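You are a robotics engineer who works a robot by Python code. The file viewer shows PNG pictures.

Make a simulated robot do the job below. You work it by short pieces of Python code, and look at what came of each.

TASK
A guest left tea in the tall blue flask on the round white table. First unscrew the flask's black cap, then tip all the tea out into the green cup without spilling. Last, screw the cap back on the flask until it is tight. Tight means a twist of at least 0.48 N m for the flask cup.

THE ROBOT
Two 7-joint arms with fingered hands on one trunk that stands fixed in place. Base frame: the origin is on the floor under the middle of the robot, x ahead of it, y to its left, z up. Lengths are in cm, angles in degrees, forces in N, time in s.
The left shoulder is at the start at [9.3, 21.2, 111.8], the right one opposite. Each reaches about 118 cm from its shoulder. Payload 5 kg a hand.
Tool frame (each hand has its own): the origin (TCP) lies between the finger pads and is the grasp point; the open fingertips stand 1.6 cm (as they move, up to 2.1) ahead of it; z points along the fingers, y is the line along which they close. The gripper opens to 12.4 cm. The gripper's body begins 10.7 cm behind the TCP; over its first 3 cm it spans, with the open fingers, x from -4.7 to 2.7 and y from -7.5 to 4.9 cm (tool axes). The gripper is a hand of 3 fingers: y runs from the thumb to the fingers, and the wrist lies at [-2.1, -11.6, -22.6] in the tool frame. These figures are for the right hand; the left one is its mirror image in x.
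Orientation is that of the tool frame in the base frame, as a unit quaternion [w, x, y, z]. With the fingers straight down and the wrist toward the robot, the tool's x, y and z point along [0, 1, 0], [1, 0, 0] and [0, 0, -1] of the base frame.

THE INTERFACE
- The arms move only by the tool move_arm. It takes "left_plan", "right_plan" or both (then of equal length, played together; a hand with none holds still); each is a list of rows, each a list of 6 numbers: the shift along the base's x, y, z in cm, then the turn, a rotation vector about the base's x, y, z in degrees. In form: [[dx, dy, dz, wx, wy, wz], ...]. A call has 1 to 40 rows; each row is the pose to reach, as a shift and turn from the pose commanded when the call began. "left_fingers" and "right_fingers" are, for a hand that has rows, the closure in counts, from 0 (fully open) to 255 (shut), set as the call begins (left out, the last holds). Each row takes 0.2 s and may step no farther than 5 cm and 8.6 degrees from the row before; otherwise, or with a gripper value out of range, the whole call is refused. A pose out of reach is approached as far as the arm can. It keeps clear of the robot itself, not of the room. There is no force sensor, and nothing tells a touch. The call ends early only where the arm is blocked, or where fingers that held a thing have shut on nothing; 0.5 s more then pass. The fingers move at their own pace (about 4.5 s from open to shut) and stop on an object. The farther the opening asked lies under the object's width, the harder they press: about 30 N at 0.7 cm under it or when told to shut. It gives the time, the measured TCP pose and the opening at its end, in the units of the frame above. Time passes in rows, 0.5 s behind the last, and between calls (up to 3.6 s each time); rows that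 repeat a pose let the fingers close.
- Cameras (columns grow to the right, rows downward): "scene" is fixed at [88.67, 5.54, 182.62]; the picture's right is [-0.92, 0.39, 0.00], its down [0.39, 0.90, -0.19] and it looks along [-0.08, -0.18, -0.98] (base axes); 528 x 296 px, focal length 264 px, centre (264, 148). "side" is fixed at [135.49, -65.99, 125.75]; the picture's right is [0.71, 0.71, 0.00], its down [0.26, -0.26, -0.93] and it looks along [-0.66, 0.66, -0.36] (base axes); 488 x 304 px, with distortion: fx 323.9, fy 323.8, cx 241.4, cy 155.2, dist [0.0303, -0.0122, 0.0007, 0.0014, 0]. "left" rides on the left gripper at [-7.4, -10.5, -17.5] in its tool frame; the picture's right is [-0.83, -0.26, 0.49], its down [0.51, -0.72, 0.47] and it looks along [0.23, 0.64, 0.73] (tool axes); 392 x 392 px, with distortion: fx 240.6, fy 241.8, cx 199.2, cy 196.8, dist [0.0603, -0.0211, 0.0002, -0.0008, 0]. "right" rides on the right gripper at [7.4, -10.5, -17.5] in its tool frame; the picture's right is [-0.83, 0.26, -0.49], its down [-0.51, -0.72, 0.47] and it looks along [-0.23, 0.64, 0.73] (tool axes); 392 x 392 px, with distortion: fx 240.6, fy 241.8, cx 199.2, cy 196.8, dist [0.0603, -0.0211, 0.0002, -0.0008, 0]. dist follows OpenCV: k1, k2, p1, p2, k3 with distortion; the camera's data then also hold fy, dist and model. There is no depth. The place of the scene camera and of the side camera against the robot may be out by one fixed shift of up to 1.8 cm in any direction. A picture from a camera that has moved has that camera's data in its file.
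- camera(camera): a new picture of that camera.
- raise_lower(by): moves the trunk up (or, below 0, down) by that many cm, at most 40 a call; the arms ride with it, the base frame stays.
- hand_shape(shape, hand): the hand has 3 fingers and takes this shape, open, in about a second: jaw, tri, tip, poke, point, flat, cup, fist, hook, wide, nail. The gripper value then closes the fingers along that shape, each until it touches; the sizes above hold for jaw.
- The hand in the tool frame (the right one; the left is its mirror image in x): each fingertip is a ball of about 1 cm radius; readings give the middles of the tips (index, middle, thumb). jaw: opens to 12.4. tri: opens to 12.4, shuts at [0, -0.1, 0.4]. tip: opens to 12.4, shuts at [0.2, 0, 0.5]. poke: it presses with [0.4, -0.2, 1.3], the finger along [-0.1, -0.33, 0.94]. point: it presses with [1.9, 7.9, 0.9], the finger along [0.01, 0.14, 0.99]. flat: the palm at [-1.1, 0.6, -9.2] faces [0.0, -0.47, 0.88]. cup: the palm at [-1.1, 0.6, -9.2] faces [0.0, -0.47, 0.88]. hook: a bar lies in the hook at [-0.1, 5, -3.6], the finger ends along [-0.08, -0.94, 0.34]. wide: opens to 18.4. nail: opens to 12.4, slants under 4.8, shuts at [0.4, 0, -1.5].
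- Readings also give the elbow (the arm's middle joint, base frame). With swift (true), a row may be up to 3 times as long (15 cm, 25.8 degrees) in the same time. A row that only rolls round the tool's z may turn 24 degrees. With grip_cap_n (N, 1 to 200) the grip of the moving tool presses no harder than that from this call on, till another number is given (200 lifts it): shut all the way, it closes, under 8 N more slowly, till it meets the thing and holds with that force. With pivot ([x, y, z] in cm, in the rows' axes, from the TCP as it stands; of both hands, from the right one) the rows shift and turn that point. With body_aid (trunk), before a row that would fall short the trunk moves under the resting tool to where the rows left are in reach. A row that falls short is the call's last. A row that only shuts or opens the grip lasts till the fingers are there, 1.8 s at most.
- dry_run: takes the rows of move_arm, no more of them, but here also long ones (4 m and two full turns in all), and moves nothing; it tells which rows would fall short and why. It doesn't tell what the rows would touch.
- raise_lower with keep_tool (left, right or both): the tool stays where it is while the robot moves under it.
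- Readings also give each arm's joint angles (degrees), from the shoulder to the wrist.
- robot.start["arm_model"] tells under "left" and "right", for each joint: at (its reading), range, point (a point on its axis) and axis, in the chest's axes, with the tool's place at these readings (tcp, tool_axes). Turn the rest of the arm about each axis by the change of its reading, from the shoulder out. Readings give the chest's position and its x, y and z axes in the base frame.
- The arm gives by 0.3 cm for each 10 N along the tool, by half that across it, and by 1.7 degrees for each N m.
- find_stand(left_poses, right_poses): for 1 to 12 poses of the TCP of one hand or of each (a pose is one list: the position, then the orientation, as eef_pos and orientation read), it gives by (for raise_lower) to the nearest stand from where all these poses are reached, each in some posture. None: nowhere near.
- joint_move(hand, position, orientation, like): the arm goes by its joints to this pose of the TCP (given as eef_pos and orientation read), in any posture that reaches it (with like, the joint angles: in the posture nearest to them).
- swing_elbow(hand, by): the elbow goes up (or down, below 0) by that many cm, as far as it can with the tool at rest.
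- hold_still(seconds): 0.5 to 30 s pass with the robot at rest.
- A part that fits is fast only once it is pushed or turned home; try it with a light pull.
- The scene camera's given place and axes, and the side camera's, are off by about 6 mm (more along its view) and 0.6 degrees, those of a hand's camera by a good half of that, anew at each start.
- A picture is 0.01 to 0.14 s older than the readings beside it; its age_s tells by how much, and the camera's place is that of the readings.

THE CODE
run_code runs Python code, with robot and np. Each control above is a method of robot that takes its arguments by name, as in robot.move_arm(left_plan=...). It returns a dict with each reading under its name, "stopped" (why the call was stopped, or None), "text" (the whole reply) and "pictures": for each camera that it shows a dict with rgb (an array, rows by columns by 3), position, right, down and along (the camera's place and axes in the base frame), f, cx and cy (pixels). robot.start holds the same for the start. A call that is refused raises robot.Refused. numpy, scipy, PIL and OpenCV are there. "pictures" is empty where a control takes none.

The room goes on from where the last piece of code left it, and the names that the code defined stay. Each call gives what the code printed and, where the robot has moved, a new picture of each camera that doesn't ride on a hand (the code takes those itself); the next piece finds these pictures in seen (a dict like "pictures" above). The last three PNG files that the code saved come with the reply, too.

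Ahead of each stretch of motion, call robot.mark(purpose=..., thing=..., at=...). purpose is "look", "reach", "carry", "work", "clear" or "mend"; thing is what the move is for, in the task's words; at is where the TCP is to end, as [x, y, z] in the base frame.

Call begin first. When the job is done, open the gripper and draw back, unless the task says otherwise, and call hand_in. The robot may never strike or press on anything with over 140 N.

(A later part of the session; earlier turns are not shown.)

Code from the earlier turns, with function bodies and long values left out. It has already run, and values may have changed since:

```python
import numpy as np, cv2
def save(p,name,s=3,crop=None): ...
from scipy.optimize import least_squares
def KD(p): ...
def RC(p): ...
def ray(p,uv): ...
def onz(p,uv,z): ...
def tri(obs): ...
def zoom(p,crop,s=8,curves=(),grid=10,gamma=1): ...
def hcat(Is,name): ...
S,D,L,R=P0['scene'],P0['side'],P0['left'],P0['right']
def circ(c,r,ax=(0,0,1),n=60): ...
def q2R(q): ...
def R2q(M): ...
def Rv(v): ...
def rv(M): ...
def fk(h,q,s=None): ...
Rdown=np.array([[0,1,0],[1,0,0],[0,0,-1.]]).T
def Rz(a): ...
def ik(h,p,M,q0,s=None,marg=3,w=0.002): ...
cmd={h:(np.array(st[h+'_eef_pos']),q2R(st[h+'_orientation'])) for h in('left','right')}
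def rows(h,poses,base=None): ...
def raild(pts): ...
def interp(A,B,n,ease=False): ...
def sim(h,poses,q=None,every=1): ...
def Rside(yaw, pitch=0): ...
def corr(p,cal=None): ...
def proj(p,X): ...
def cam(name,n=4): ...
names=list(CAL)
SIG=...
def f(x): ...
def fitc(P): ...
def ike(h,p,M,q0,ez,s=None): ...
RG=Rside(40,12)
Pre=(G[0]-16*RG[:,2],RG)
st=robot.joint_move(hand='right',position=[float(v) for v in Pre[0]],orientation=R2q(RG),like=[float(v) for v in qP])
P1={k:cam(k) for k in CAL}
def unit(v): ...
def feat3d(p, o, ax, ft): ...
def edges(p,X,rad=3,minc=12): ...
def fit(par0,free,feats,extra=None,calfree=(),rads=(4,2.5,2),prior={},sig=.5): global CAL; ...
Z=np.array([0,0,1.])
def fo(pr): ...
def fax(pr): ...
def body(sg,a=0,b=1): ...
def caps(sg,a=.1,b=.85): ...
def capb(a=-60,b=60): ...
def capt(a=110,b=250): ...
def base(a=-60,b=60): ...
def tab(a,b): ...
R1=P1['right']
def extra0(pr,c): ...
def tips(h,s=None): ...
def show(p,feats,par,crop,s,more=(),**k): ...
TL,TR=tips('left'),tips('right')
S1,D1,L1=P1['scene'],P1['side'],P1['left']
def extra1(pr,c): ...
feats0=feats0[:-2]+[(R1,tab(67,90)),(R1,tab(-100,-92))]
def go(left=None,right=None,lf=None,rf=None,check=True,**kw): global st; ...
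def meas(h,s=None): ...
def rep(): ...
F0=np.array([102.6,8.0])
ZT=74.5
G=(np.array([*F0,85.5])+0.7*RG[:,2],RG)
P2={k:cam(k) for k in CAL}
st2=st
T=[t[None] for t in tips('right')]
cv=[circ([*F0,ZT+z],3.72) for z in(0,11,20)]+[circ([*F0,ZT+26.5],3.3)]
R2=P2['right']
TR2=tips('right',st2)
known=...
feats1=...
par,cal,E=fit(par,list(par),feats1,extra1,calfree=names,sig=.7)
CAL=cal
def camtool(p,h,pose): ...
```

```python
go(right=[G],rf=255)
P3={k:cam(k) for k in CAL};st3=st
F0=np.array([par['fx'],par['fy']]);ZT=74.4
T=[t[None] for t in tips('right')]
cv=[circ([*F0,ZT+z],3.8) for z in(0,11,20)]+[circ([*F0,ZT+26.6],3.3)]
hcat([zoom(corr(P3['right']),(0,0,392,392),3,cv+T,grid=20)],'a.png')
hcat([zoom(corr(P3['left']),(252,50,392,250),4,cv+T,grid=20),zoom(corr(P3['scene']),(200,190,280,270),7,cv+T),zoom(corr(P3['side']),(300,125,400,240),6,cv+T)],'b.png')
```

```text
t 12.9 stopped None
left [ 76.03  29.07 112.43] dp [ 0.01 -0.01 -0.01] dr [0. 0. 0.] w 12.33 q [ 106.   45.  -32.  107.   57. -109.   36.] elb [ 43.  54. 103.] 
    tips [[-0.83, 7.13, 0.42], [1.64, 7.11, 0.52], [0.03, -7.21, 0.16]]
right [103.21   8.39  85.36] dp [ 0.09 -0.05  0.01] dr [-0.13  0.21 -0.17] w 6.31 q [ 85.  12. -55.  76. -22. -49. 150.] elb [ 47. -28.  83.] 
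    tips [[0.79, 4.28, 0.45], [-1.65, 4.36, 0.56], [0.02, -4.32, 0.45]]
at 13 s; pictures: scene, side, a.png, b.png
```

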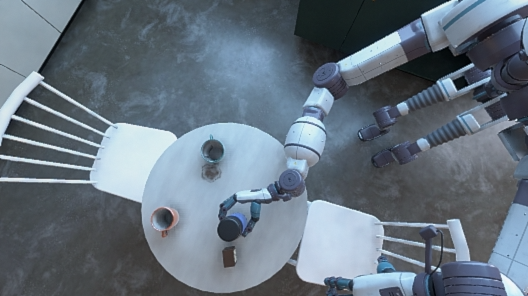

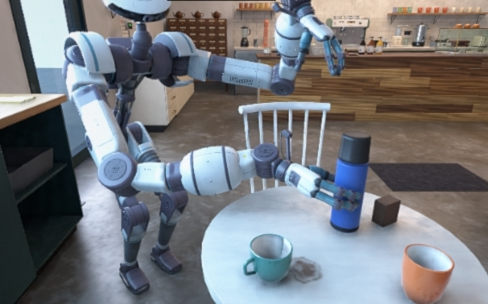

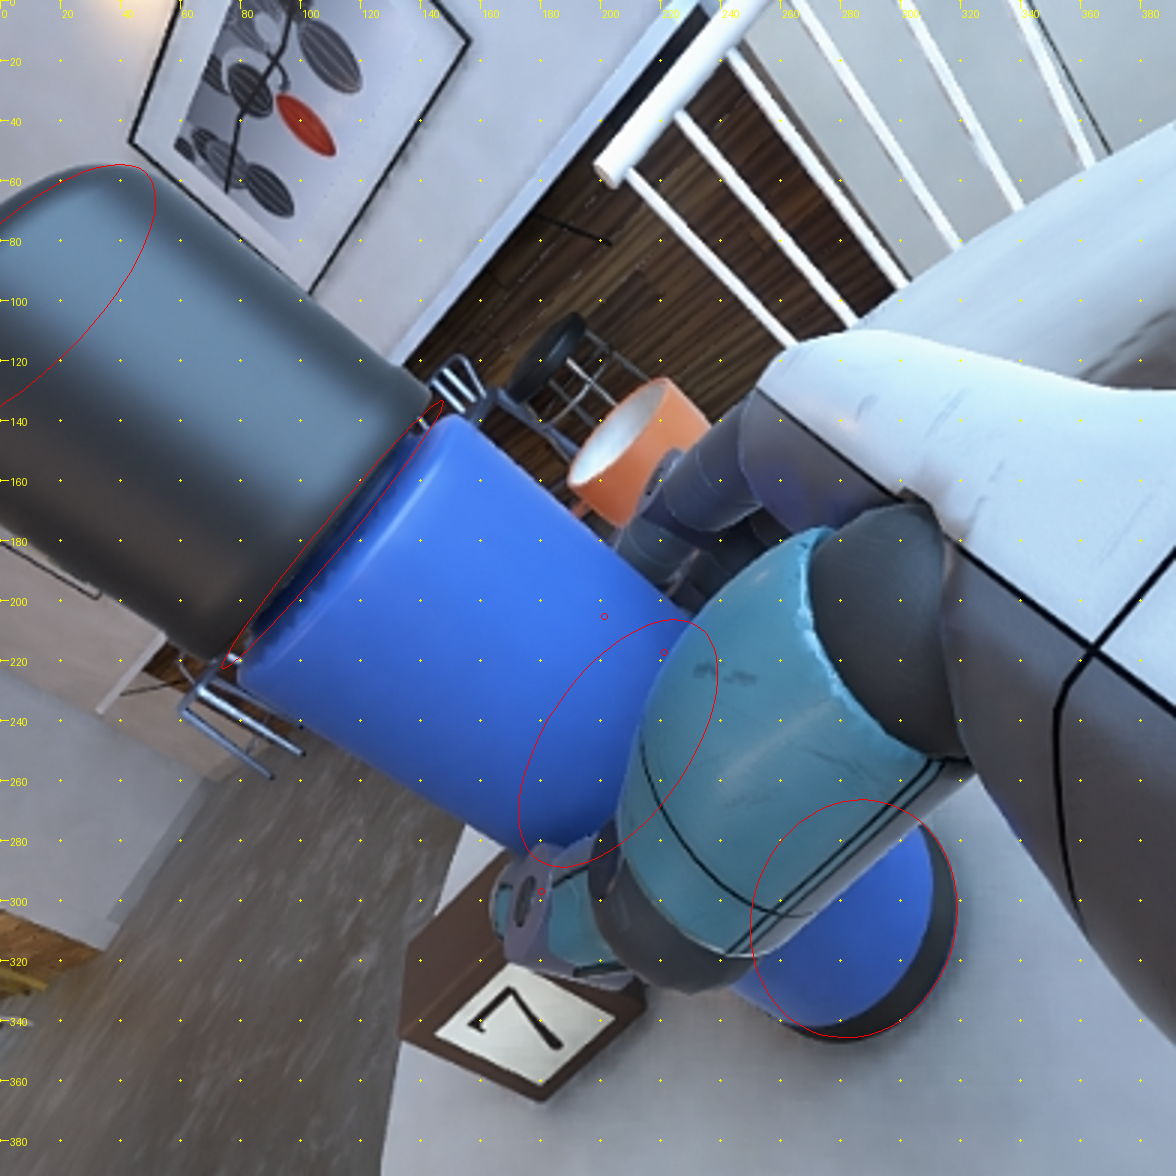

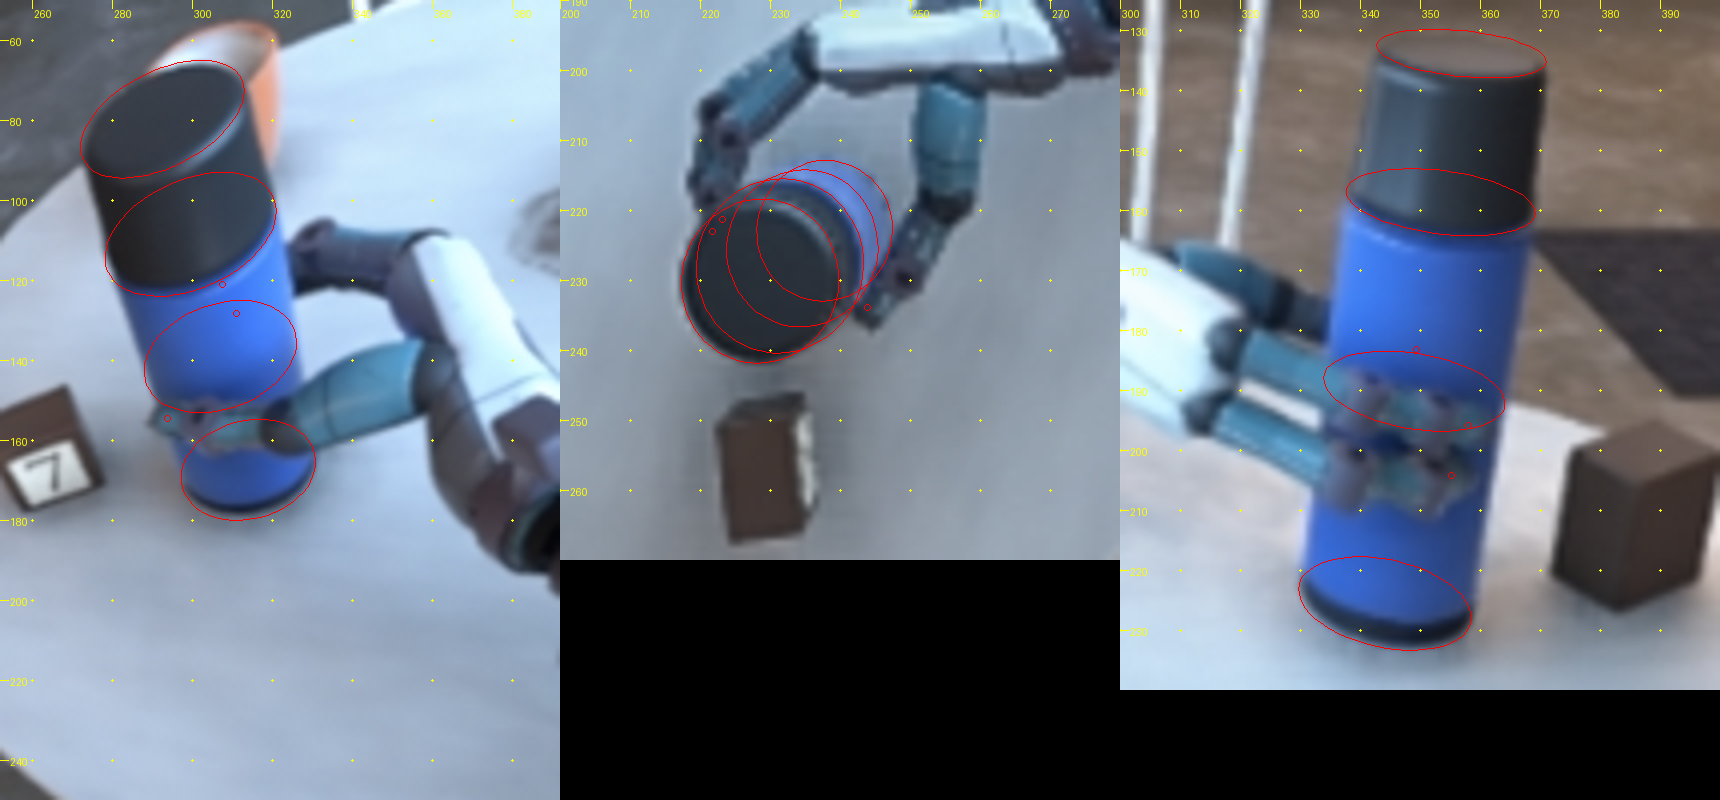

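```python
X=tri([(corr(S),(453,220)),(corr(D),(241,109))]);print(X);X=X[0]
rail=np.array([X,onz(corr(S),(464,260),X[2]),onz(corr(D),(300,106),X[2]),onz(corr(D),(329,106),X[2])]);print(rail)
railp=np.vstack([np.linspace(rail[i],rail[i+1],8) for i in range(3)])
def swiv(h,q):
    pts=fk(h,q)[2];a=unit(pts[5]-pts[1]);e=pts[3]-pts[1];e-=a*(e@a);d=-Z+a*a[2];d=unit(d)
    return np.degrees(np.arctan2(np.cross(d,e)@a,d@e))*(1 if h=='left' else -1)
def iks(h,p,M,q0,sw):
    def f(q):
        a,B,pts=fk(h,q);return np.r_[a-p,0.3*rv(B@M.T),0.2*(swiv(h,q)-sw)]
    r=least_squares(f,q0);return r.x
print(swiv('left',st['left_joint angles']),swiv('right',robot.start['right_joint angles']),swiv('right',[96.8,36.8,-79.8,106.6,-12.6,-65.9,168.8]),swiv('right',st['right_joint angles']))
for Wxy in[(82,3),(82,-5)]:
  for sw in(30,45,60,75):
    out=[]
    for sg in(-1,1):
        q=np.array(st['left_joint angles'])
        for a in range(0,181,45):
            q=iks('left',np.array([*Wxy,97.5]),Rz(sg*a)@Rdown,q,sw);out.append((sg*a,round(float(raild(fk('left',q)[2])),1),round(q[2]),round(q[5])))
    print(Wxy,sw,sorted(set(out)))
for Wxy in[(82,3),(82,-5),(80,-2),(79,-6)]:
    ps=interp(cmd['left'],(np.array([*Wxy,97.5]),Rz(-170)@Rdown),6);rr=rows('left',ps)
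    for seq in(range(-180,-250,-10),range(-160,170,10)):
        r=robot.dry_run(left_plan=rr+[rr[-1][:3]+[0,0,float(a)] for a in seq]);print(Wxy,r['text'][:150])
```

```text
(array([35.41, 34.87, 91.54]), [array([-0.3,  0.6]), array([-0.4, -0.1])])
[[35.41 34.87 91.54]
 [38.54 46.8  91.54]
 [50.74 58.87 91.54]
 [60.26 68.52 91.54]]
48.801768432522536 54.90837282592584 76.96402482147322 47.52242523685942
(82, 3) 30 [(-180, 21.8, -31, -147), (-135, 17.2, -30, -126), (-90, 11.0, -27, -107), (-45, 7.9, -26, -101), (0, 10.1, -30, -113), (45, 15.0, -34, -131), (90, 19.3, -35, -148), (135, 22.0, -33, -157), (180, 21.8, -31, -147)]
(82, 3) 45 [(-180, 21.6, -45, -141), (-135, 17.2, -43, -119), (-90, 11.6, -40, -97), (-45, 8.3, -39, -91), (0, 8.9, -42, -107), (45, 13.4, -45, -130), (90, 18.2, -47, -147), (135, 21.5, -46, -152), (180, 21.6, -45, -141)]
(82, 3) 60 [(-180, 22.2, -59, -135), (-135, 18.5, -58, -111), (-90, 14.6, -55, -87), (-45, 12.3, -53, -81), (0, 12.4, -55, -100), (45, 15.0, -58, -125), (90, 19.1, -60, -143), (135, 22.1, -60, -146), (180, 22.2, -59, -135)]
(82, 3) 75 [(-180, 23.5, -74, -128), (-135, 20.8, -73, -104), (-90, 18.7, -72, -77), (-45, 17.7, -70, -70), (0, 17.6, -71, -91), (45, 18.8, -72, -118), (90, 21.4, -73, -136), (135, 23.6, -74, -139), (180, 23.5, -74, -128)]
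(82, -5) 30 [(-180, 25.5, -32, -142), (-135, 20.2, -31, -123), (-90, 14.1, -30, -104), (-45, 11.6, -30, -100), (0, 14.2, -34, -112), (45, 18.9, -37, -131), (90, 23.1, -37, -147), (135, 25.8, -34, -152), (180, 25.5, -32, -142)]
(82, -5) 45 [(-180, 25.2, -46, -137), (-135, 19.9, -45, -115), (-90, 13.8, -43, -94), (-45, 10.7, -42, -91), (0, 12.4, -45, -108), (45, 17.4, -48, -130), (90, 22.1, -49, -146), (135, 25.4, -47, -149), (180, 25.2, -46, -137)]
(82, -5) 60 [(-180, 25.5, -60, -132), (-135, 20.8, -59, -108), (-90, 15.8, -57, -85), (-45, 13.5, -56, -81), (0, 14.3, -58, -101), (45, 18.1, -60, -126), (90, 22.5, -61, -142), (135, 25.7, -61, -144), (180, 25.5, -60, -132)]
(82, -5) 75 [(-180, 26.3, -74, -127), (-135, 22.4, -74, -102), (-90, 19.2, -72, -75), (-45, 18.1, -71, -71), (0, 18.4, -72, -93), (45, 20.8, -73, -119), (90, 24.1, -74, -135), (135, 26.5, -74, -138), (180, 26.3, -74, -127)]
(82, 3) left hand would fall short: row 11, 12, 13 (row 11: joint 6, 7 at its end (1 is at the shoulder); short by 0.2 cm and 7.0 degrees; another posture of 
(82, 3) left hand would fall short: row 38, 39 (row 38: joint 3, 7 at its end (1 is at the shoulder); short by 0.1 cm and 9.0 degrees; another posture of the 
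(82, -5) left hand would fall short: row 11, 12, 13 (row 11: joint 6, 7 at its end (1 is at the shoulder); short by 0.2 cm and 10.0 degrees; another posture of
(82, -5) left hand would fall short: row 38, 39 (row 38: joint 3, 7 at its end (1 is at the shoulder); short by 0.1 cm and 10.0 degrees; another posture of the
(80, -2) left hand would fall short: row 12, 13 (row 12: joint 6, 7 at its end (1 is at the shoulder); short by 0.2 cm and 11.0 degrees; another posture of the
(80, -2) left hand would fall short: row 38, 39 (row 38: joint 3, 7 at its end (1 is at the shoulder); short by 0.1 cm and 12.0 degrees; another posture of the
(79, -6) left hand would fall short: row 12, 13 (row 12: joint 6, 7 at its end (1 is at the shoulder); short by 0.1 cm and 10.0 degrees; another posture of the
(79, -6) left hand would fall short: row 37, 38, 39 (row 37: joint 3, 7 at its end (1 is at the shoulder); short by 0.1 cm and 4.0 degrees; another posture of
at 13 s; pictures: scene, side
```

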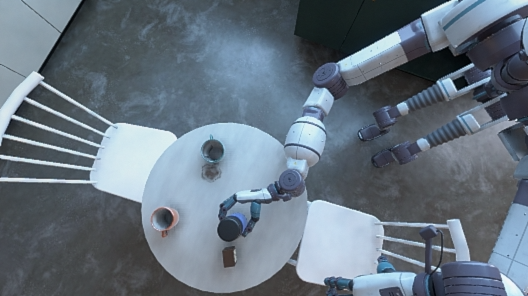

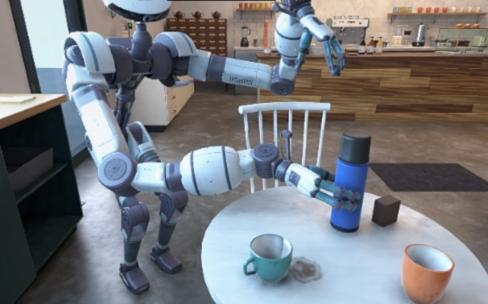

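```python
def trap(t,a=.2):
    t=min(max(t,0),1);v=1/(1-a)
    return v*t*t/(2*a) if t<a else (1-v*(1-t)**2/(2*a) if t>1-a else v*(t-a/2))
def sm(t):t=min(max(t,0),1);return t*t*(3-2*t)
def rows(h,poses,base=None):
    p0,M0=base or cmd[h];out=[];prev=np.zeros(3)
    for p,M in poses:
        v=rv(M@M0.T);n=np.linalg.norm(v)
        if n>1e-6:v=min([v/n*(n+360*k) for k in(-2,-1,0,1)],key=lambda c:np.linalg.norm(c-prev))
        prev=v;out.append([float(x) for x in np.r_[p-p0,v]])
    return out
Wxy=np.array([82.,-6.]);sh=np.r_[Wxy-F0,0];GW=(G[0]+sh,RG)
N=28;Y0=-190
pr=[];pl=[];l0=cmd['left'][0];l1=np.array([*Wxy,106.]);M0=cmd['left'][1];e0=rv(M0@Rdown.T)
for i in range(1,N+1):
    t=min(i/20,1);pr.append((G[0]+sh*sm((t-.08)/.8)+Z*2*min(sm(t/.25),sm((1-t)/.3)),RG))
    t=i/N;p=l0+(l1-l0)*sm(t/.9);p[2]=l0[2]+(l1[2]-l0[2])*sm((t-.5)/.5);pl.append((p,Rz(Y0*trap(t))@Rv(e0*(1-t))@Rdown))
for sw in(35,45):
    q=np.array(st['left_joint angles']);o=[]
    for p,M in pl[:16]:q=iks('left',p,M,q,sw);o.append(round(float(raild(fk('left',q)[2])),1))
    print(sw,o)
print(robot.dry_run(left_plan=rows('left',pl),right_plan=rows('right',pr))['text'])
```

```text
35 [8.1, 8.2, 8.3, 8.5, 8.9, 9.4, 10.3, 11.2, 11.9, 12.6, 13.4, 14.2, 15.2, 16.3, 17.6, 19.0]
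45 [10.2, 10.3, 10.3, 10.4, 10.6, 10.9, 11.4, 12.1, 13.1, 14.4, 15.2, 15.9, 16.6, 17.5, 18.5, 19.6]
left hand would fall short: row 23, 24, 25, 26, 27, 28 (row 23: joint 5, 6 at its end (1 is at the shoulder); short by 0.6 cm and 5.0 degrees; no clear posture reaches the last pose from here; it does with the tool turned by [-3.0, -15.0, 0.0] degrees about the base axes; with body_aid the robot looks for a place from which the rows are in reach)
left fingertips at the last pose, as now bent (base frame): [[75.2, -3.9, 105.5], [74.8, -6.3, 105.4], [89.1, -7.3, 105.8]]
right fingertips at the last pose, as now bent (base frame): [[85.6, -8.4, 86.0], [85.4, -8.8, 83.7], [80.0, -2.0, 85.3]]
at 13 s; pictures: scene, side
```

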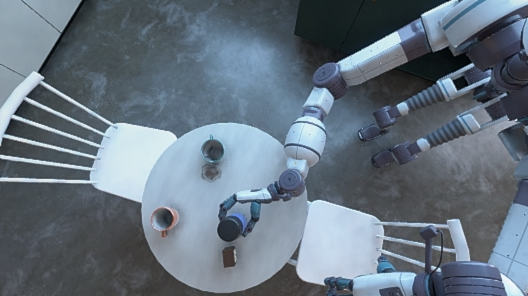

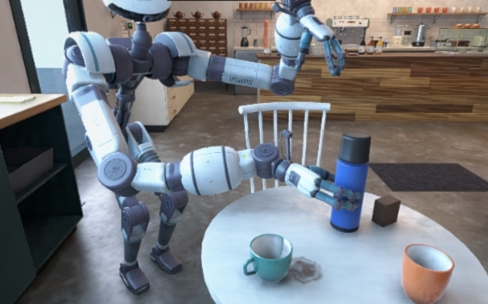

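```python
import re
def rng(Wxy,z):
    out=[]
    for sg in(-1,1):
        an=list(range(0,90,15))+list(range(90,240,5))
        r=robot.dry_run(left_plan=rows('left',[(np.array([*Wxy,z]),Rz(sg*a)@Rdown) for a in an]))
        m=re.search(r'short: row (\d+)',r['text']);out.append(sg*an[int(m.group(1))-2] if m else sg*240)
    return out
for W_ in[(82,-6),(80,-5),(78,-4),(84,-3)]:
    print(W_,[(z,rng(W_,z)) for z in(97.5,99,101,103,105,107)])
```

```text
(82, -6) [(97.5, [-210, 140]), (99, [-205, 140]), (101, [-185, 140]), (103, [-175, 140]), (105, [-170, 135]), (107, [-170, 130])]
(80, -5) [(97.5, [-220, 140]), (99, [-215, 140]), (101, [-215, 140]), (103, [-210, 140]), (105, [-195, 140]), (107, [-185, 140])]
(78, -4) [(97.5, [-225, 135]), (99, [-225, 135]), (101, [-220, 135]), (103, [-220, 140]), (105, [-215, 140]), (107, [-210, 140])]
(84, -3) [(97.5, [-195, 145]), (99, [-180, 145]), (101, [-175, 140]), (103, [-170, 135]), (105, [-165, 130]), (107, [-160, 125])]
at 13 s; pictures: scene, side
```

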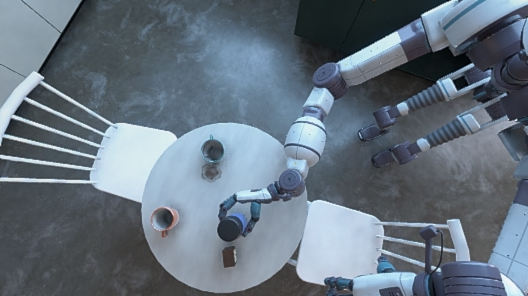

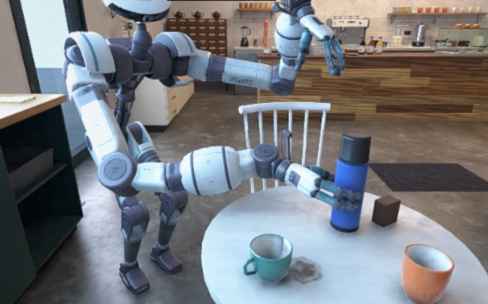

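```python
Wxy=np.array([80.,-6.]);sh=np.r_[Wxy-F0,0];GW=(G[0]+sh,RG)
N=26;Y0=-160
pr=[];pl=[];l1=np.array([*Wxy,105.])
for i in range(1,N+1):
    t=min(i/20,1);pr.append((G[0]+sh*sm((t-.08)/.8)+Z*2*min(sm(t/.25),sm((1-t)/.3)),RG))
    t=i/N;p=l0+(l1-l0)*sm(t/.9);p[2]=l0[2]+(l1[2]-l0[2])*sm((t-.5)/.5);pl.append((p,Rz(Y0*trap(t))@Rv(e0*(1-t))@Rdown))
robot.mark(purpose='carry',thing='blue flask',at=[float(v) for v in GW[0]])
go(left=pl,right=pr,lf=30)
P4={k:cam(k) for k in CAL};st4=st
def look(P,cv,xy=None):
    T=[t[None] for h in('left','right') for t in tips(h)]
    hcat([zoom(corr(P[k]),(0,0,392,392),2,cv+T,grid=20) for k in('left','right')],'a.png')
    Is=[]
    for k,hw,hh in(('scene',45,60),('side',55,60)):
        u=proj(corr(P[k]),xy if xy is not None else [*Wxy,92])[0].astype(int);Is.append(zoom(corr(P[k]),(max(u[0]-hw,0),max(u[1]-hh,0),u[0]+hw,u[1]+hh),8,cv+T))
    hcat(Is,'b.png')
cv=[circ([*Wxy,ZT+z],3.75) for z in(0,20)]+[circ([*Wxy,ZT+26.6],3.3)]
look(P4,cv)
```

```text
t 18.6 stopped None
left [ 79.99  -5.96 104.77] dp [-0.01  0.04 -0.23] dr [-0.19  0.13  0.2 ] w 10.98 q [ 133.    5.  -85.   46.  128. -115. -107.] elb [ 57.  22. 119.] 
    tips [[-0.91, 6.53, 0.5], [1.56, 6.49, 0.49], [-0.08, -6.51, 0.37]]
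right [80.46 -5.46 85.48] dp [0.02 0.11 0.13] dr [-0.18  0.12 -0.06] w 6.17 q [ 67.  37. -53. 119. -22. -63. 150.] elb [ 32. -48.  79.] 
    tips [[0.79, 4.28, 0.45], [-1.65, 4.36, 0.56], [0.0, -4.18, 0.44]]
at 19 s; pictures: scene, side, a.png, b.png
```

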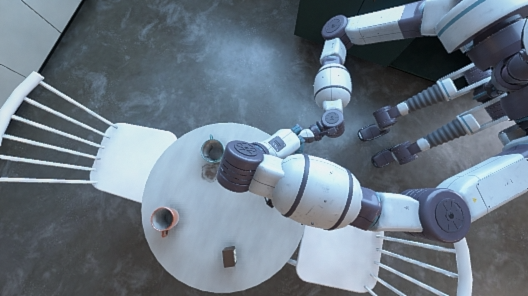

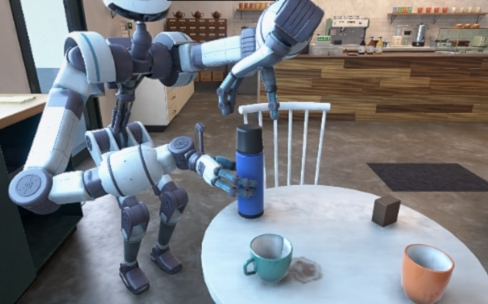

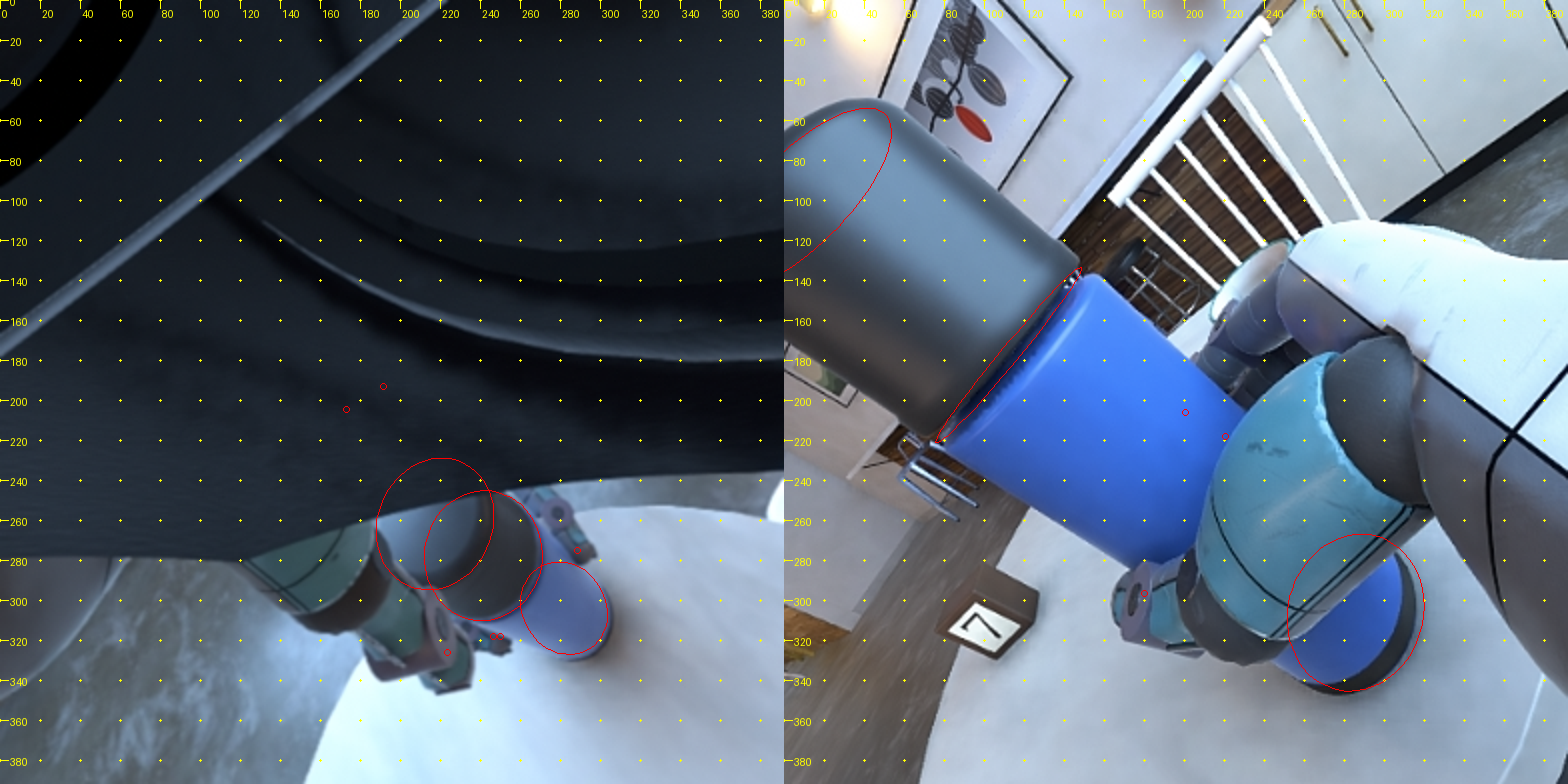

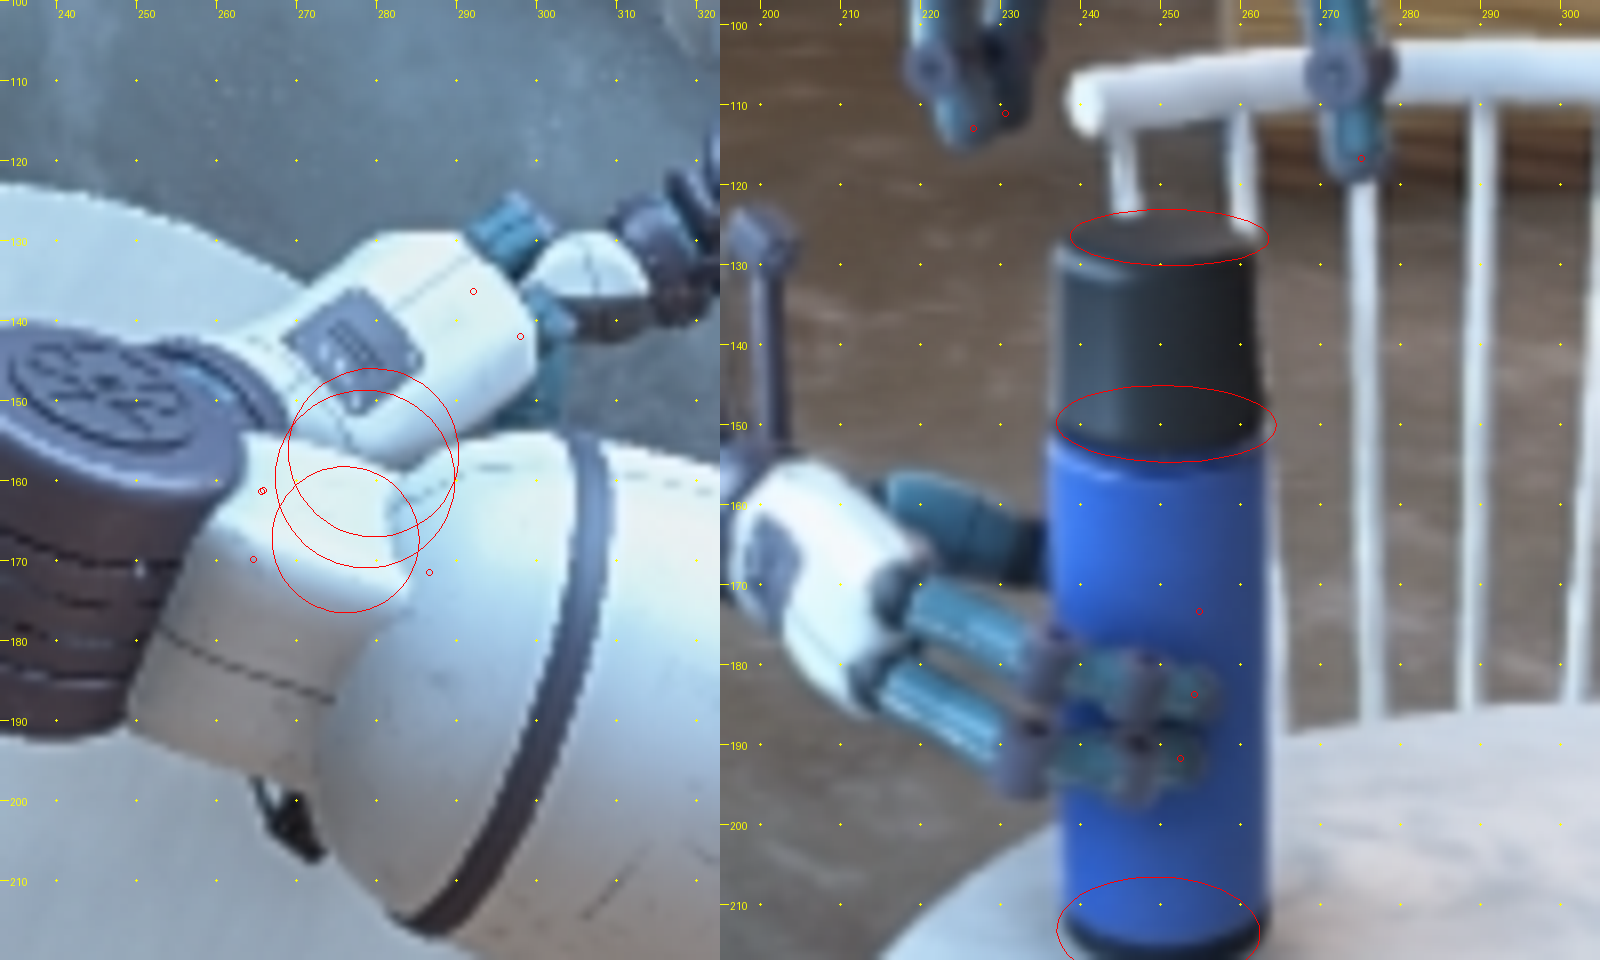

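```python
def fitflask(P,p0,extra_feats=(),free=('fx','fy','zt','ta','tb'),cap=True,rads=(7,4,2.5,2)):
    r,d=P['right'],P['side']
    ft=[(r,body(1,.6,1)),(r,body(-1,.65,1)),(r,base()),(d,body(1)),(d,body(-1,.8,1)),(d,body(-1,0,.25)),(d,base())]+list(extra_feats)
    if cap:ft+=[(r,caps(1)),(r,caps(-1,.1,.6)),(r,capb()),(r,capt(20,70)),(d,caps(1)),(d,caps(-1))]
    pr,_,_=fit(p0,list(free),ft,rads=rads);return pr,ft
p2,_=fitflask(P2,par);p3,_=fitflask(P3,par)
p4,ft=fitflask(P4,dict(par,fx=80.2,fy=-5.8,ta=1,tb=-1.3))
for p_,g in((p2,G),(p3,G),(p4,GW)):
    print('base',fo(p_),'cap',fo(p_)+23*fax(p_),'mid in tool',RG.T@(fo(p_)+11.1*fax(p_)-g[0]),'axis in tool',RG.T@fax(p_)*100)
hcat([show(P4['right'],ft,p4,(0,30,340,370),3),show(P4['side'],ft,p4,(220,110,290,230),8)],'a.png')
```

```text
Traceback (most recent call last):
  File "code23", line 7, in <module>
    p2,_=fitflask(P2,par);p3,_=fitflask(P3,par)
         ~~~~~~~~^^^^^^^^
  File "code23", line 6, in fitflask
    pr,_,_=fit(p0,list(free),ft,rads=rads);return pr,ft
           ~~~^^^^^^^^^^^^^^^^^^^^^^^^^^^^
  File "code13", line 41, in fit
    x0=np.r_[[par[k] for k in free],np.concatenate([cal[k] for k in calfree]) if calfree else []]
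              ~~~^^^
KeyError: 'ta'
at 19 s; pictures: none, as the robot has not moved
```

```python
par.update(ta=0.,tb=0.)
p2,_=fitflask(P2,par,rads=(3,2));p3,_=fitflask(P3,par,rads=(3,2))
p4,ft=fitflask(P4,dict(par,fx=80.2,fy=-5.8,ta=1,tb=-1.3),rads=(4,3,2))
for p_,g in((p2,G),(p3,G),(p4,GW)):
    print('base',fo(p_),'cap',fo(p_)+23*fax(p_),'mid in tool',RG.T@(fo(p_)+11.1*fax(p_)-g[0]),'axis in tool',RG.T@fax(p_)*100)
hcat([show(P4['right'],ft,p4,(0,30,340,370),3),show(P4['side'],ft,p4,(220,110,290,230),8)],'a.png')
```

```text
{'fx': (102.66, 0.04), 'fy': (8.05, 0.05), 'zt': (74.41, 0.02), 'ta': (0.09, 0.15), 'tb': (0.04, 0.16)}
res [('ri', 12, -0.2), ('ri', 12, 0.1), ('ri', 12, -0.1), ('si', 12, 0.1), ('si', 12, -0.3), ('si', 12, -0.8), ('si', 12, 0.1), ('ri', 7, -0.4), ('ri', 7, -0.0), ('ri', 8, -0.2), ('ri', 12, 0.4), ('si', 8, -0.1), ('si', 7, -0.3)]
{'fx': (102.6, 0.04), 'fy': (8.08, 0.05), 'zt': (74.44, 0.02), 'ta': (0.03, 0.16), 'tb': (-0.02, 0.16)}
res [('ri', 12, -0.3), ('ri', 12, 0.1), ('ri', 12, -0.2), ('si', 12, 0.0), ('si', 12, -0.3), ('si', 11, -0.9), ('si', 12, -0.0), ('ri', 7, -1.3), ('ri', 8, 0.2), ('ri', 8, -0.2), ('ri', 10, 0.2), ('si', 8, -0.0), ('si', 8, -0.3)]
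{'fx': (80.29, 0.04), 'fy': (-5.68, 0.05), 'zt': (74.37, 0.02), 'ta': (1.16, 0.15), 'tb': (-2.03, 0.17)}
res [('ri', 11, 0.3), ('ri', 12, -0.2), ('ri', 12, -0.1), ('si', 12, 0.6), ('si', 12, 0.1), ('si', 12, -0.2), ('si', 12, 0.9), ('ri', 8, 0.5), ('ri', 8, -0.2), ('ri', 11, -0.4), ('ri', 7, 0.4), ('si', 8, 0.2), ('si', 3, -1.9)]
base [102.66   8.05  74.41] cap [102.67   8.02  97.41] mid in tool [ 0.03  0.01 -0.63] axis in tool [ 97.8    0.17 -20.85]
base [102.6    8.08  74.44] cap [102.59   8.07  97.44] mid in tool [ 0.05 -0.06 -0.67] axis in tool [ 97.8    0.01 -20.85]
base [80.29 -5.68 74.37] cap [79.48 -6.15 97.35] mid in tool [-0.03 -0.09 -0.64] axis in tool [ 96.9   -0.72 -24.69]
at 19 s; pictures: a.png
```

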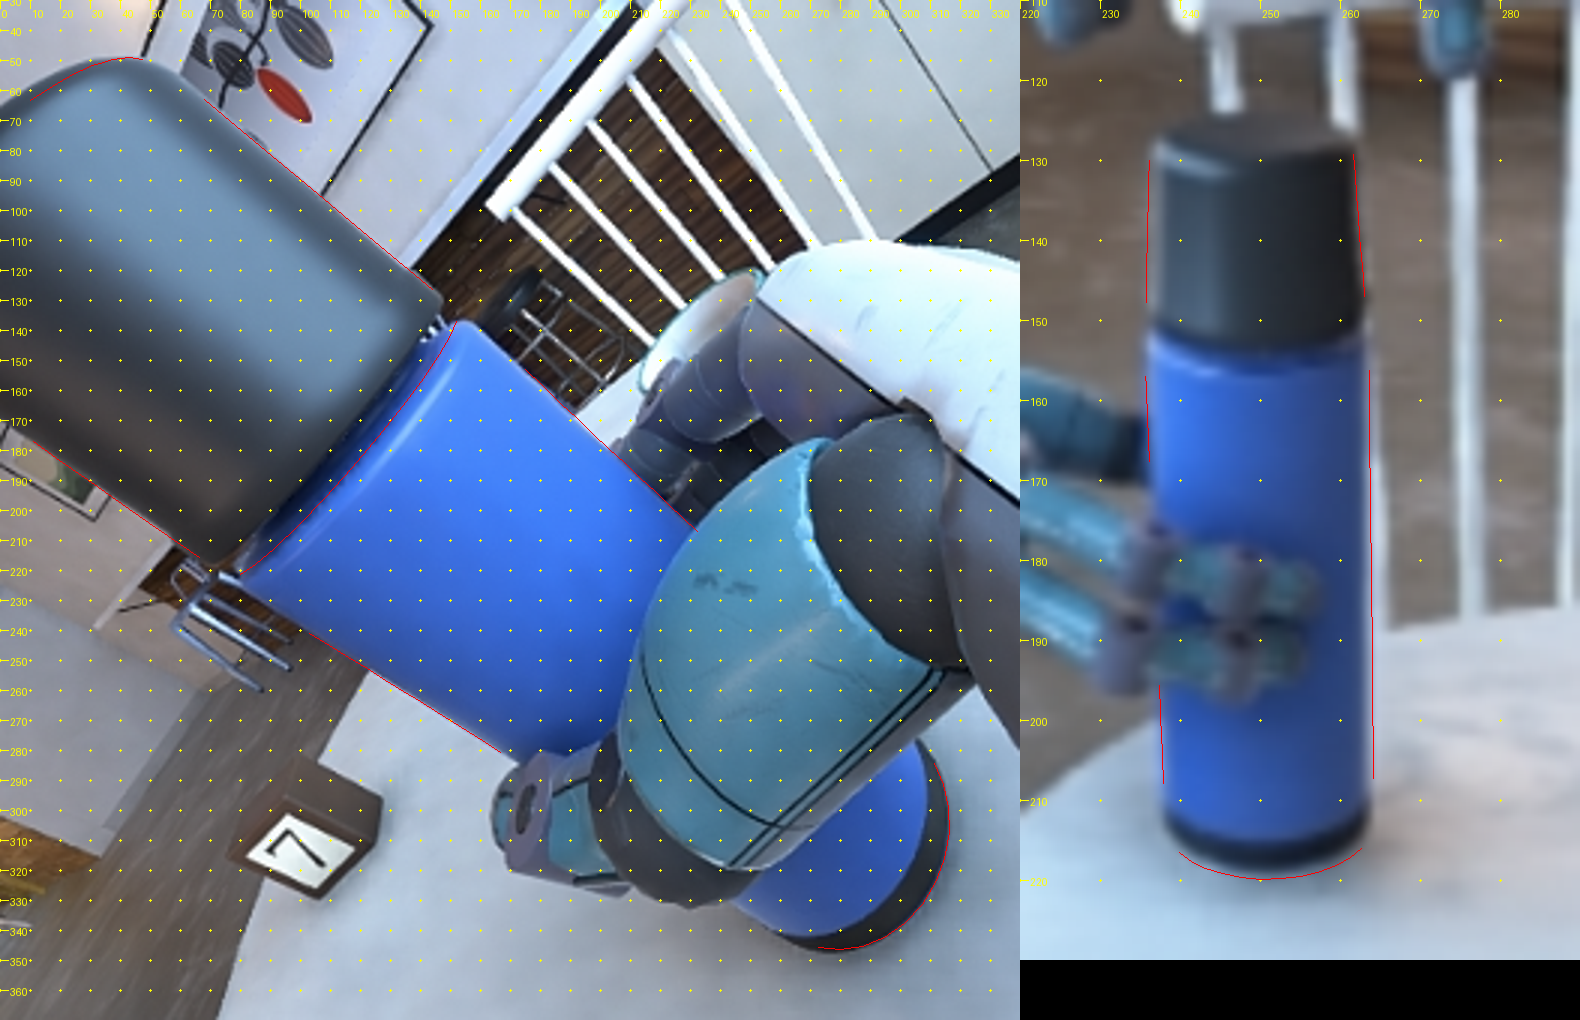

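```python
b0=fo(p4);Mc=Rv([-1.1,2.0,0])
GW2=(b0+Mc@(GW[0]-b0)-[0,0,.05],Mc@RG);Wxy=b0[:2].copy()
OFF=np.array([.2,.05,0])
def cappose(z,a,xy=None):
    M=Rz(a)@Rdown;return (np.array([*(Wxy if xy is None else xy),z])-M@OFF,M)
N=9;pl=[];l0=cmd['left'][0];l1=cappose(97.6,-200)[0]
for i in range(1,N+1):
    t=i/N;pl.append((l0+(l1-l0)*sm(t/.9),Rz(-160-40*sm((t-.1)/.9))@Rdown))
robot.mark(purpose='reach',thing="flask's black cap",at=[float(v) for v in l1])
go(left=pl,right=interp(cmd['right'],GW2,N,True),lf=65)
P5={k:cam(k) for k in CAL};st5=st
p5,ft=fitflask(P5,dict(par,fx=Wxy[0],fy=Wxy[1]),rads=(4,3,2));print('cap',fo(p5)+23*fax(p5))
cv=[circ([*Wxy,ZT+z],3.75) for z in(0,20)]+[circ([*Wxy,ZT+26.6],3.3)]
look(P5,cv)
```

```text
t 20.7 stopped None
left [80.45 -5.51 97.58] dp [ 0.05  0.   -0.02] dr [-0.32  0.06 -0.11] w 9.03 q [ 143.   -5. -126.   44.  143. -115. -159.] elb [ 55.  14. 125.] 
    tips [[-0.83, 5.65, 0.56], [1.56, 5.62, 0.47], [0.02, -5.7, 0.33]]
right [80.67 -5.35 85.36] dp [-0.15  0.01  0.07] dr [-0.24 -0.3   0.1 ] w 6.11 q [ 68.  37. -53. 119. -19. -64. 148.] elb [ 33. -48.  80.] 
    tips [[0.79, 4.28, 0.45], [-1.65, 4.36, 0.56], [0.0, -4.18, 0.44]]
{'fx': (80.31, 0.05), 'fy': (-5.77, 0.06), 'zt': (74.34, 0.02), 'ta': (-0.16, 0.17), 'tb': (-0.76, 0.17)}
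res [('ri', 11, 0.2), ('ri', 12, -0.7), ('ri', 12, -0.1), ('si', 12, 0.8), ('si', 12, 0.2), ('si', 12, -0.3), ('si', 12, 0.9), ('ri', 8, -0.3), ('ri', 6, -0.0), ('ri', 8, -0.3), ('ri', 10, -0.2), ('si', 3, 0.9), ('si', 5, -1.8)]
cap [80.01 -5.71 97.34]
at 21 s; pictures: scene, side, a.png, b.png
```

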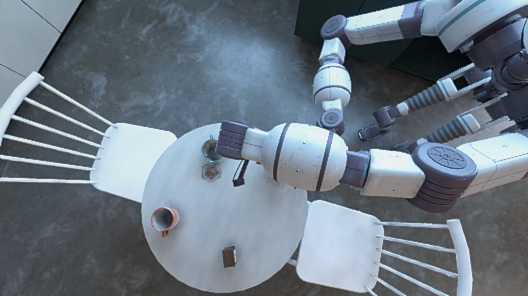

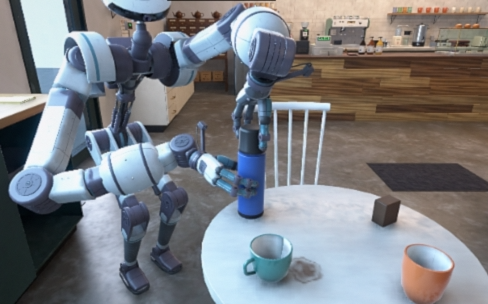

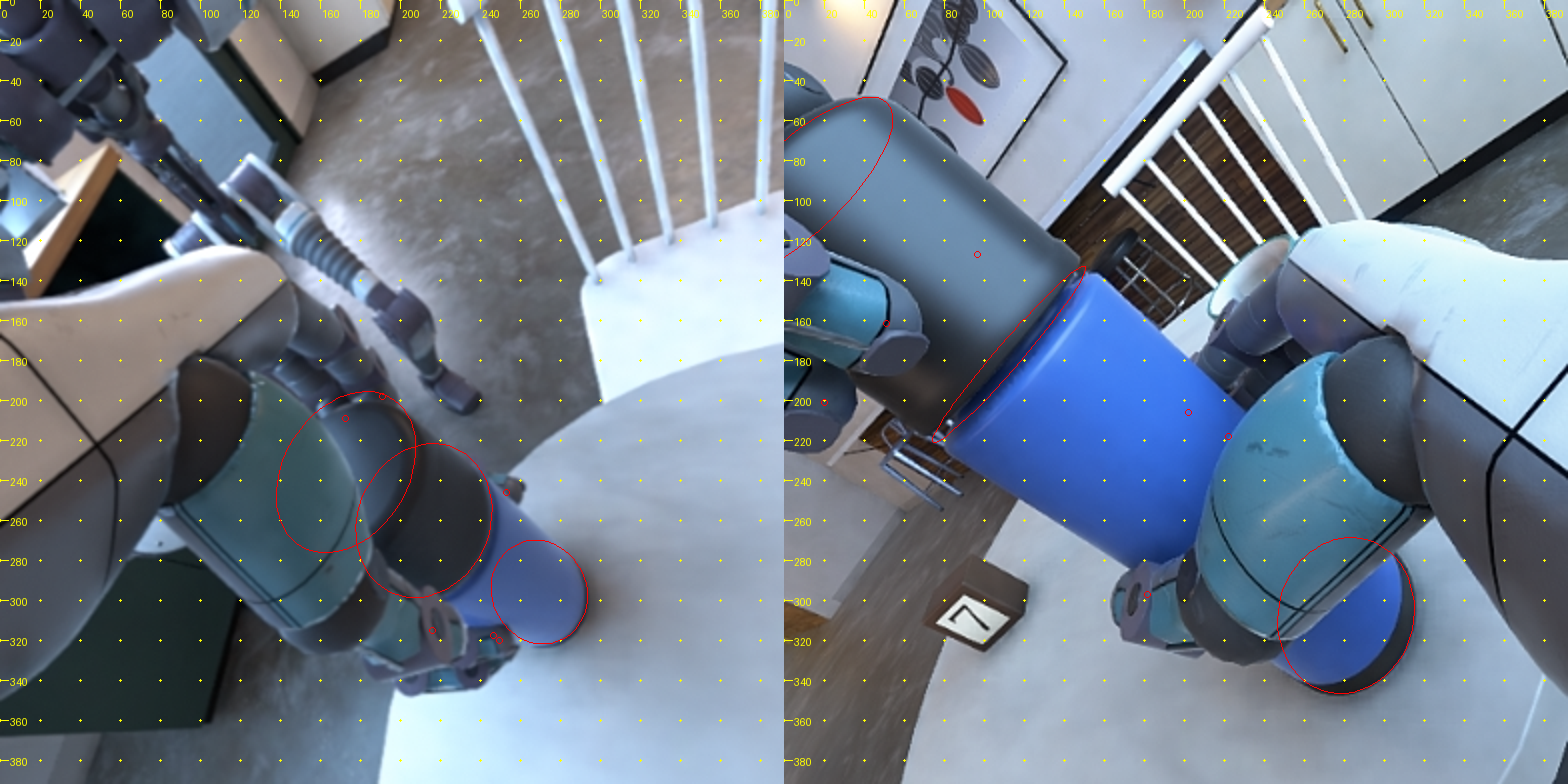

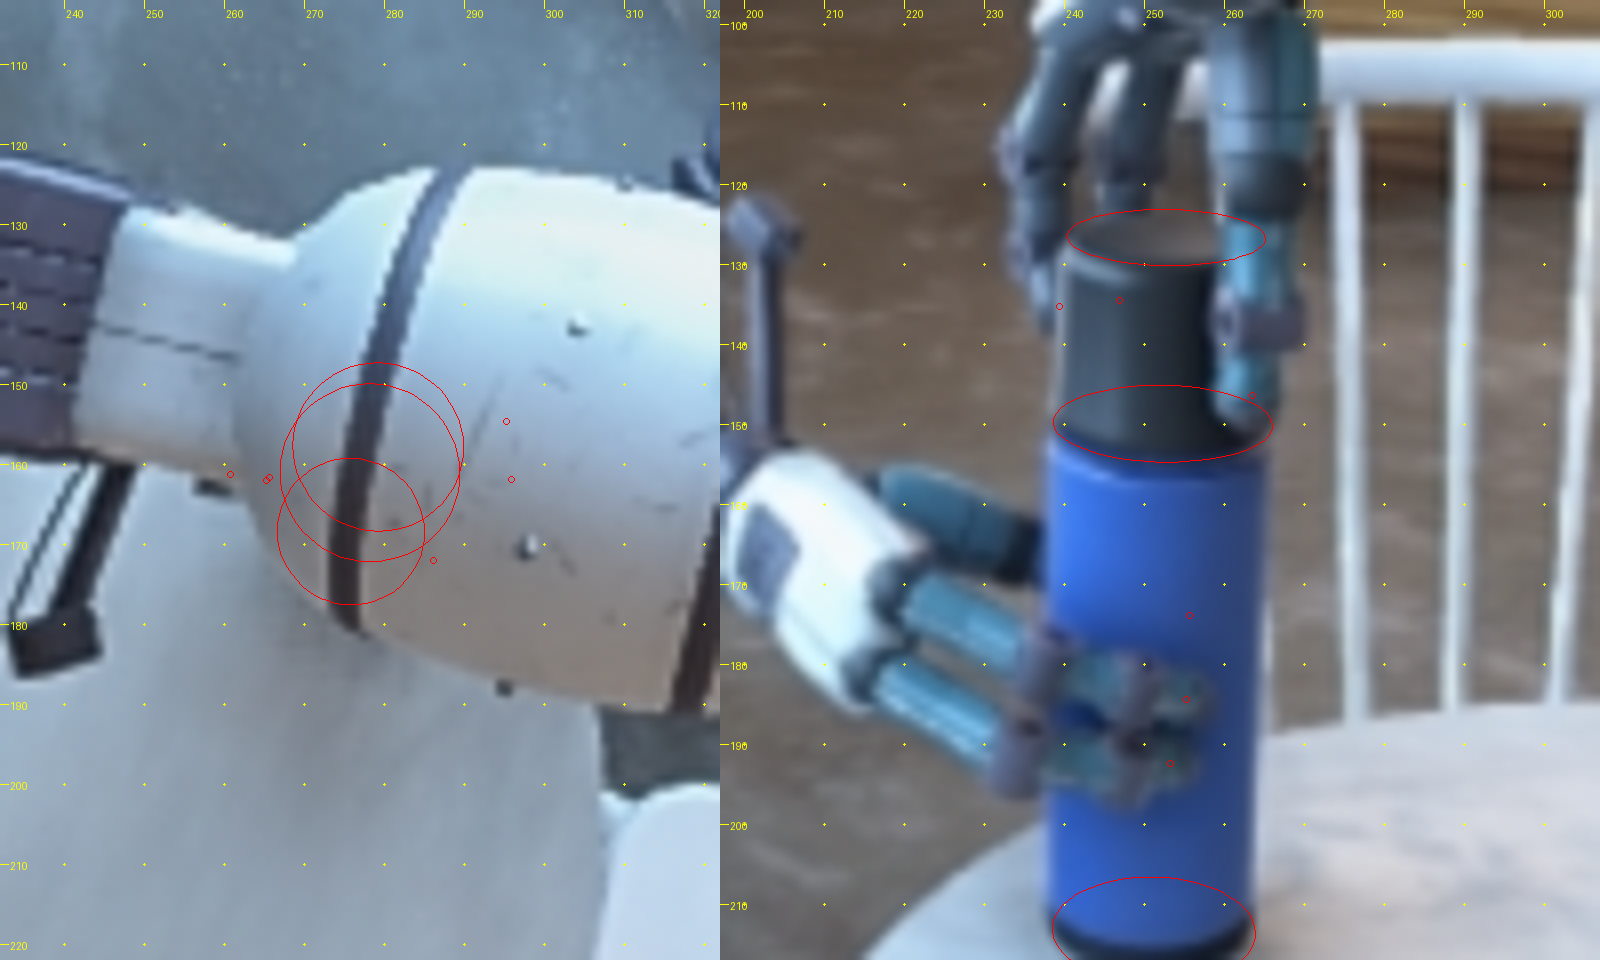

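```python
Wxy=np.array([80.2,-5.7])
go(left=[cappose(97.6,-200)],lf=255)
P6={k:cam(k) for k in CAL};st6=st
cv=[circ([*Wxy,ZT+z],3.75) for z in(0,20)]+[circ([*Wxy,ZT+26.6],3.3)]
look(P6,cv)
hcat([zoom(p['right'],(50,100,190,250),5,gamma=.7) for p in(P5,P6)],'c.png')
```

```text
t 22.6 stopped None
left [80.43 -5.54 97.62] dp [ 0.11 -0.01  0.02] dr [-0.16  0.03  0.21] w 6.2 q [ 144.   -5. -126.   44.  143. -115. -159.] elb [ 55.  14. 125.] 
    tips [[-0.98, 4.14, 0.51], [1.65, 4.13, 0.52], [0.04, -4.46, 0.42]]
right [80.67 -5.35 85.39] dp [-0.15  0.01  0.1 ] dr [-0.3  -0.15  0.09] w 6.09 q [ 68.  37. -53. 119. -19. -64. 148.] elb [ 33. -48.  80.] 
    tips [[0.79, 4.28, 0.45], [-1.65, 4.36, 0.56], [0.08, -4.34, 0.39]]
at 23 s; pictures: scene, side, a.png, b.png, c.png
```

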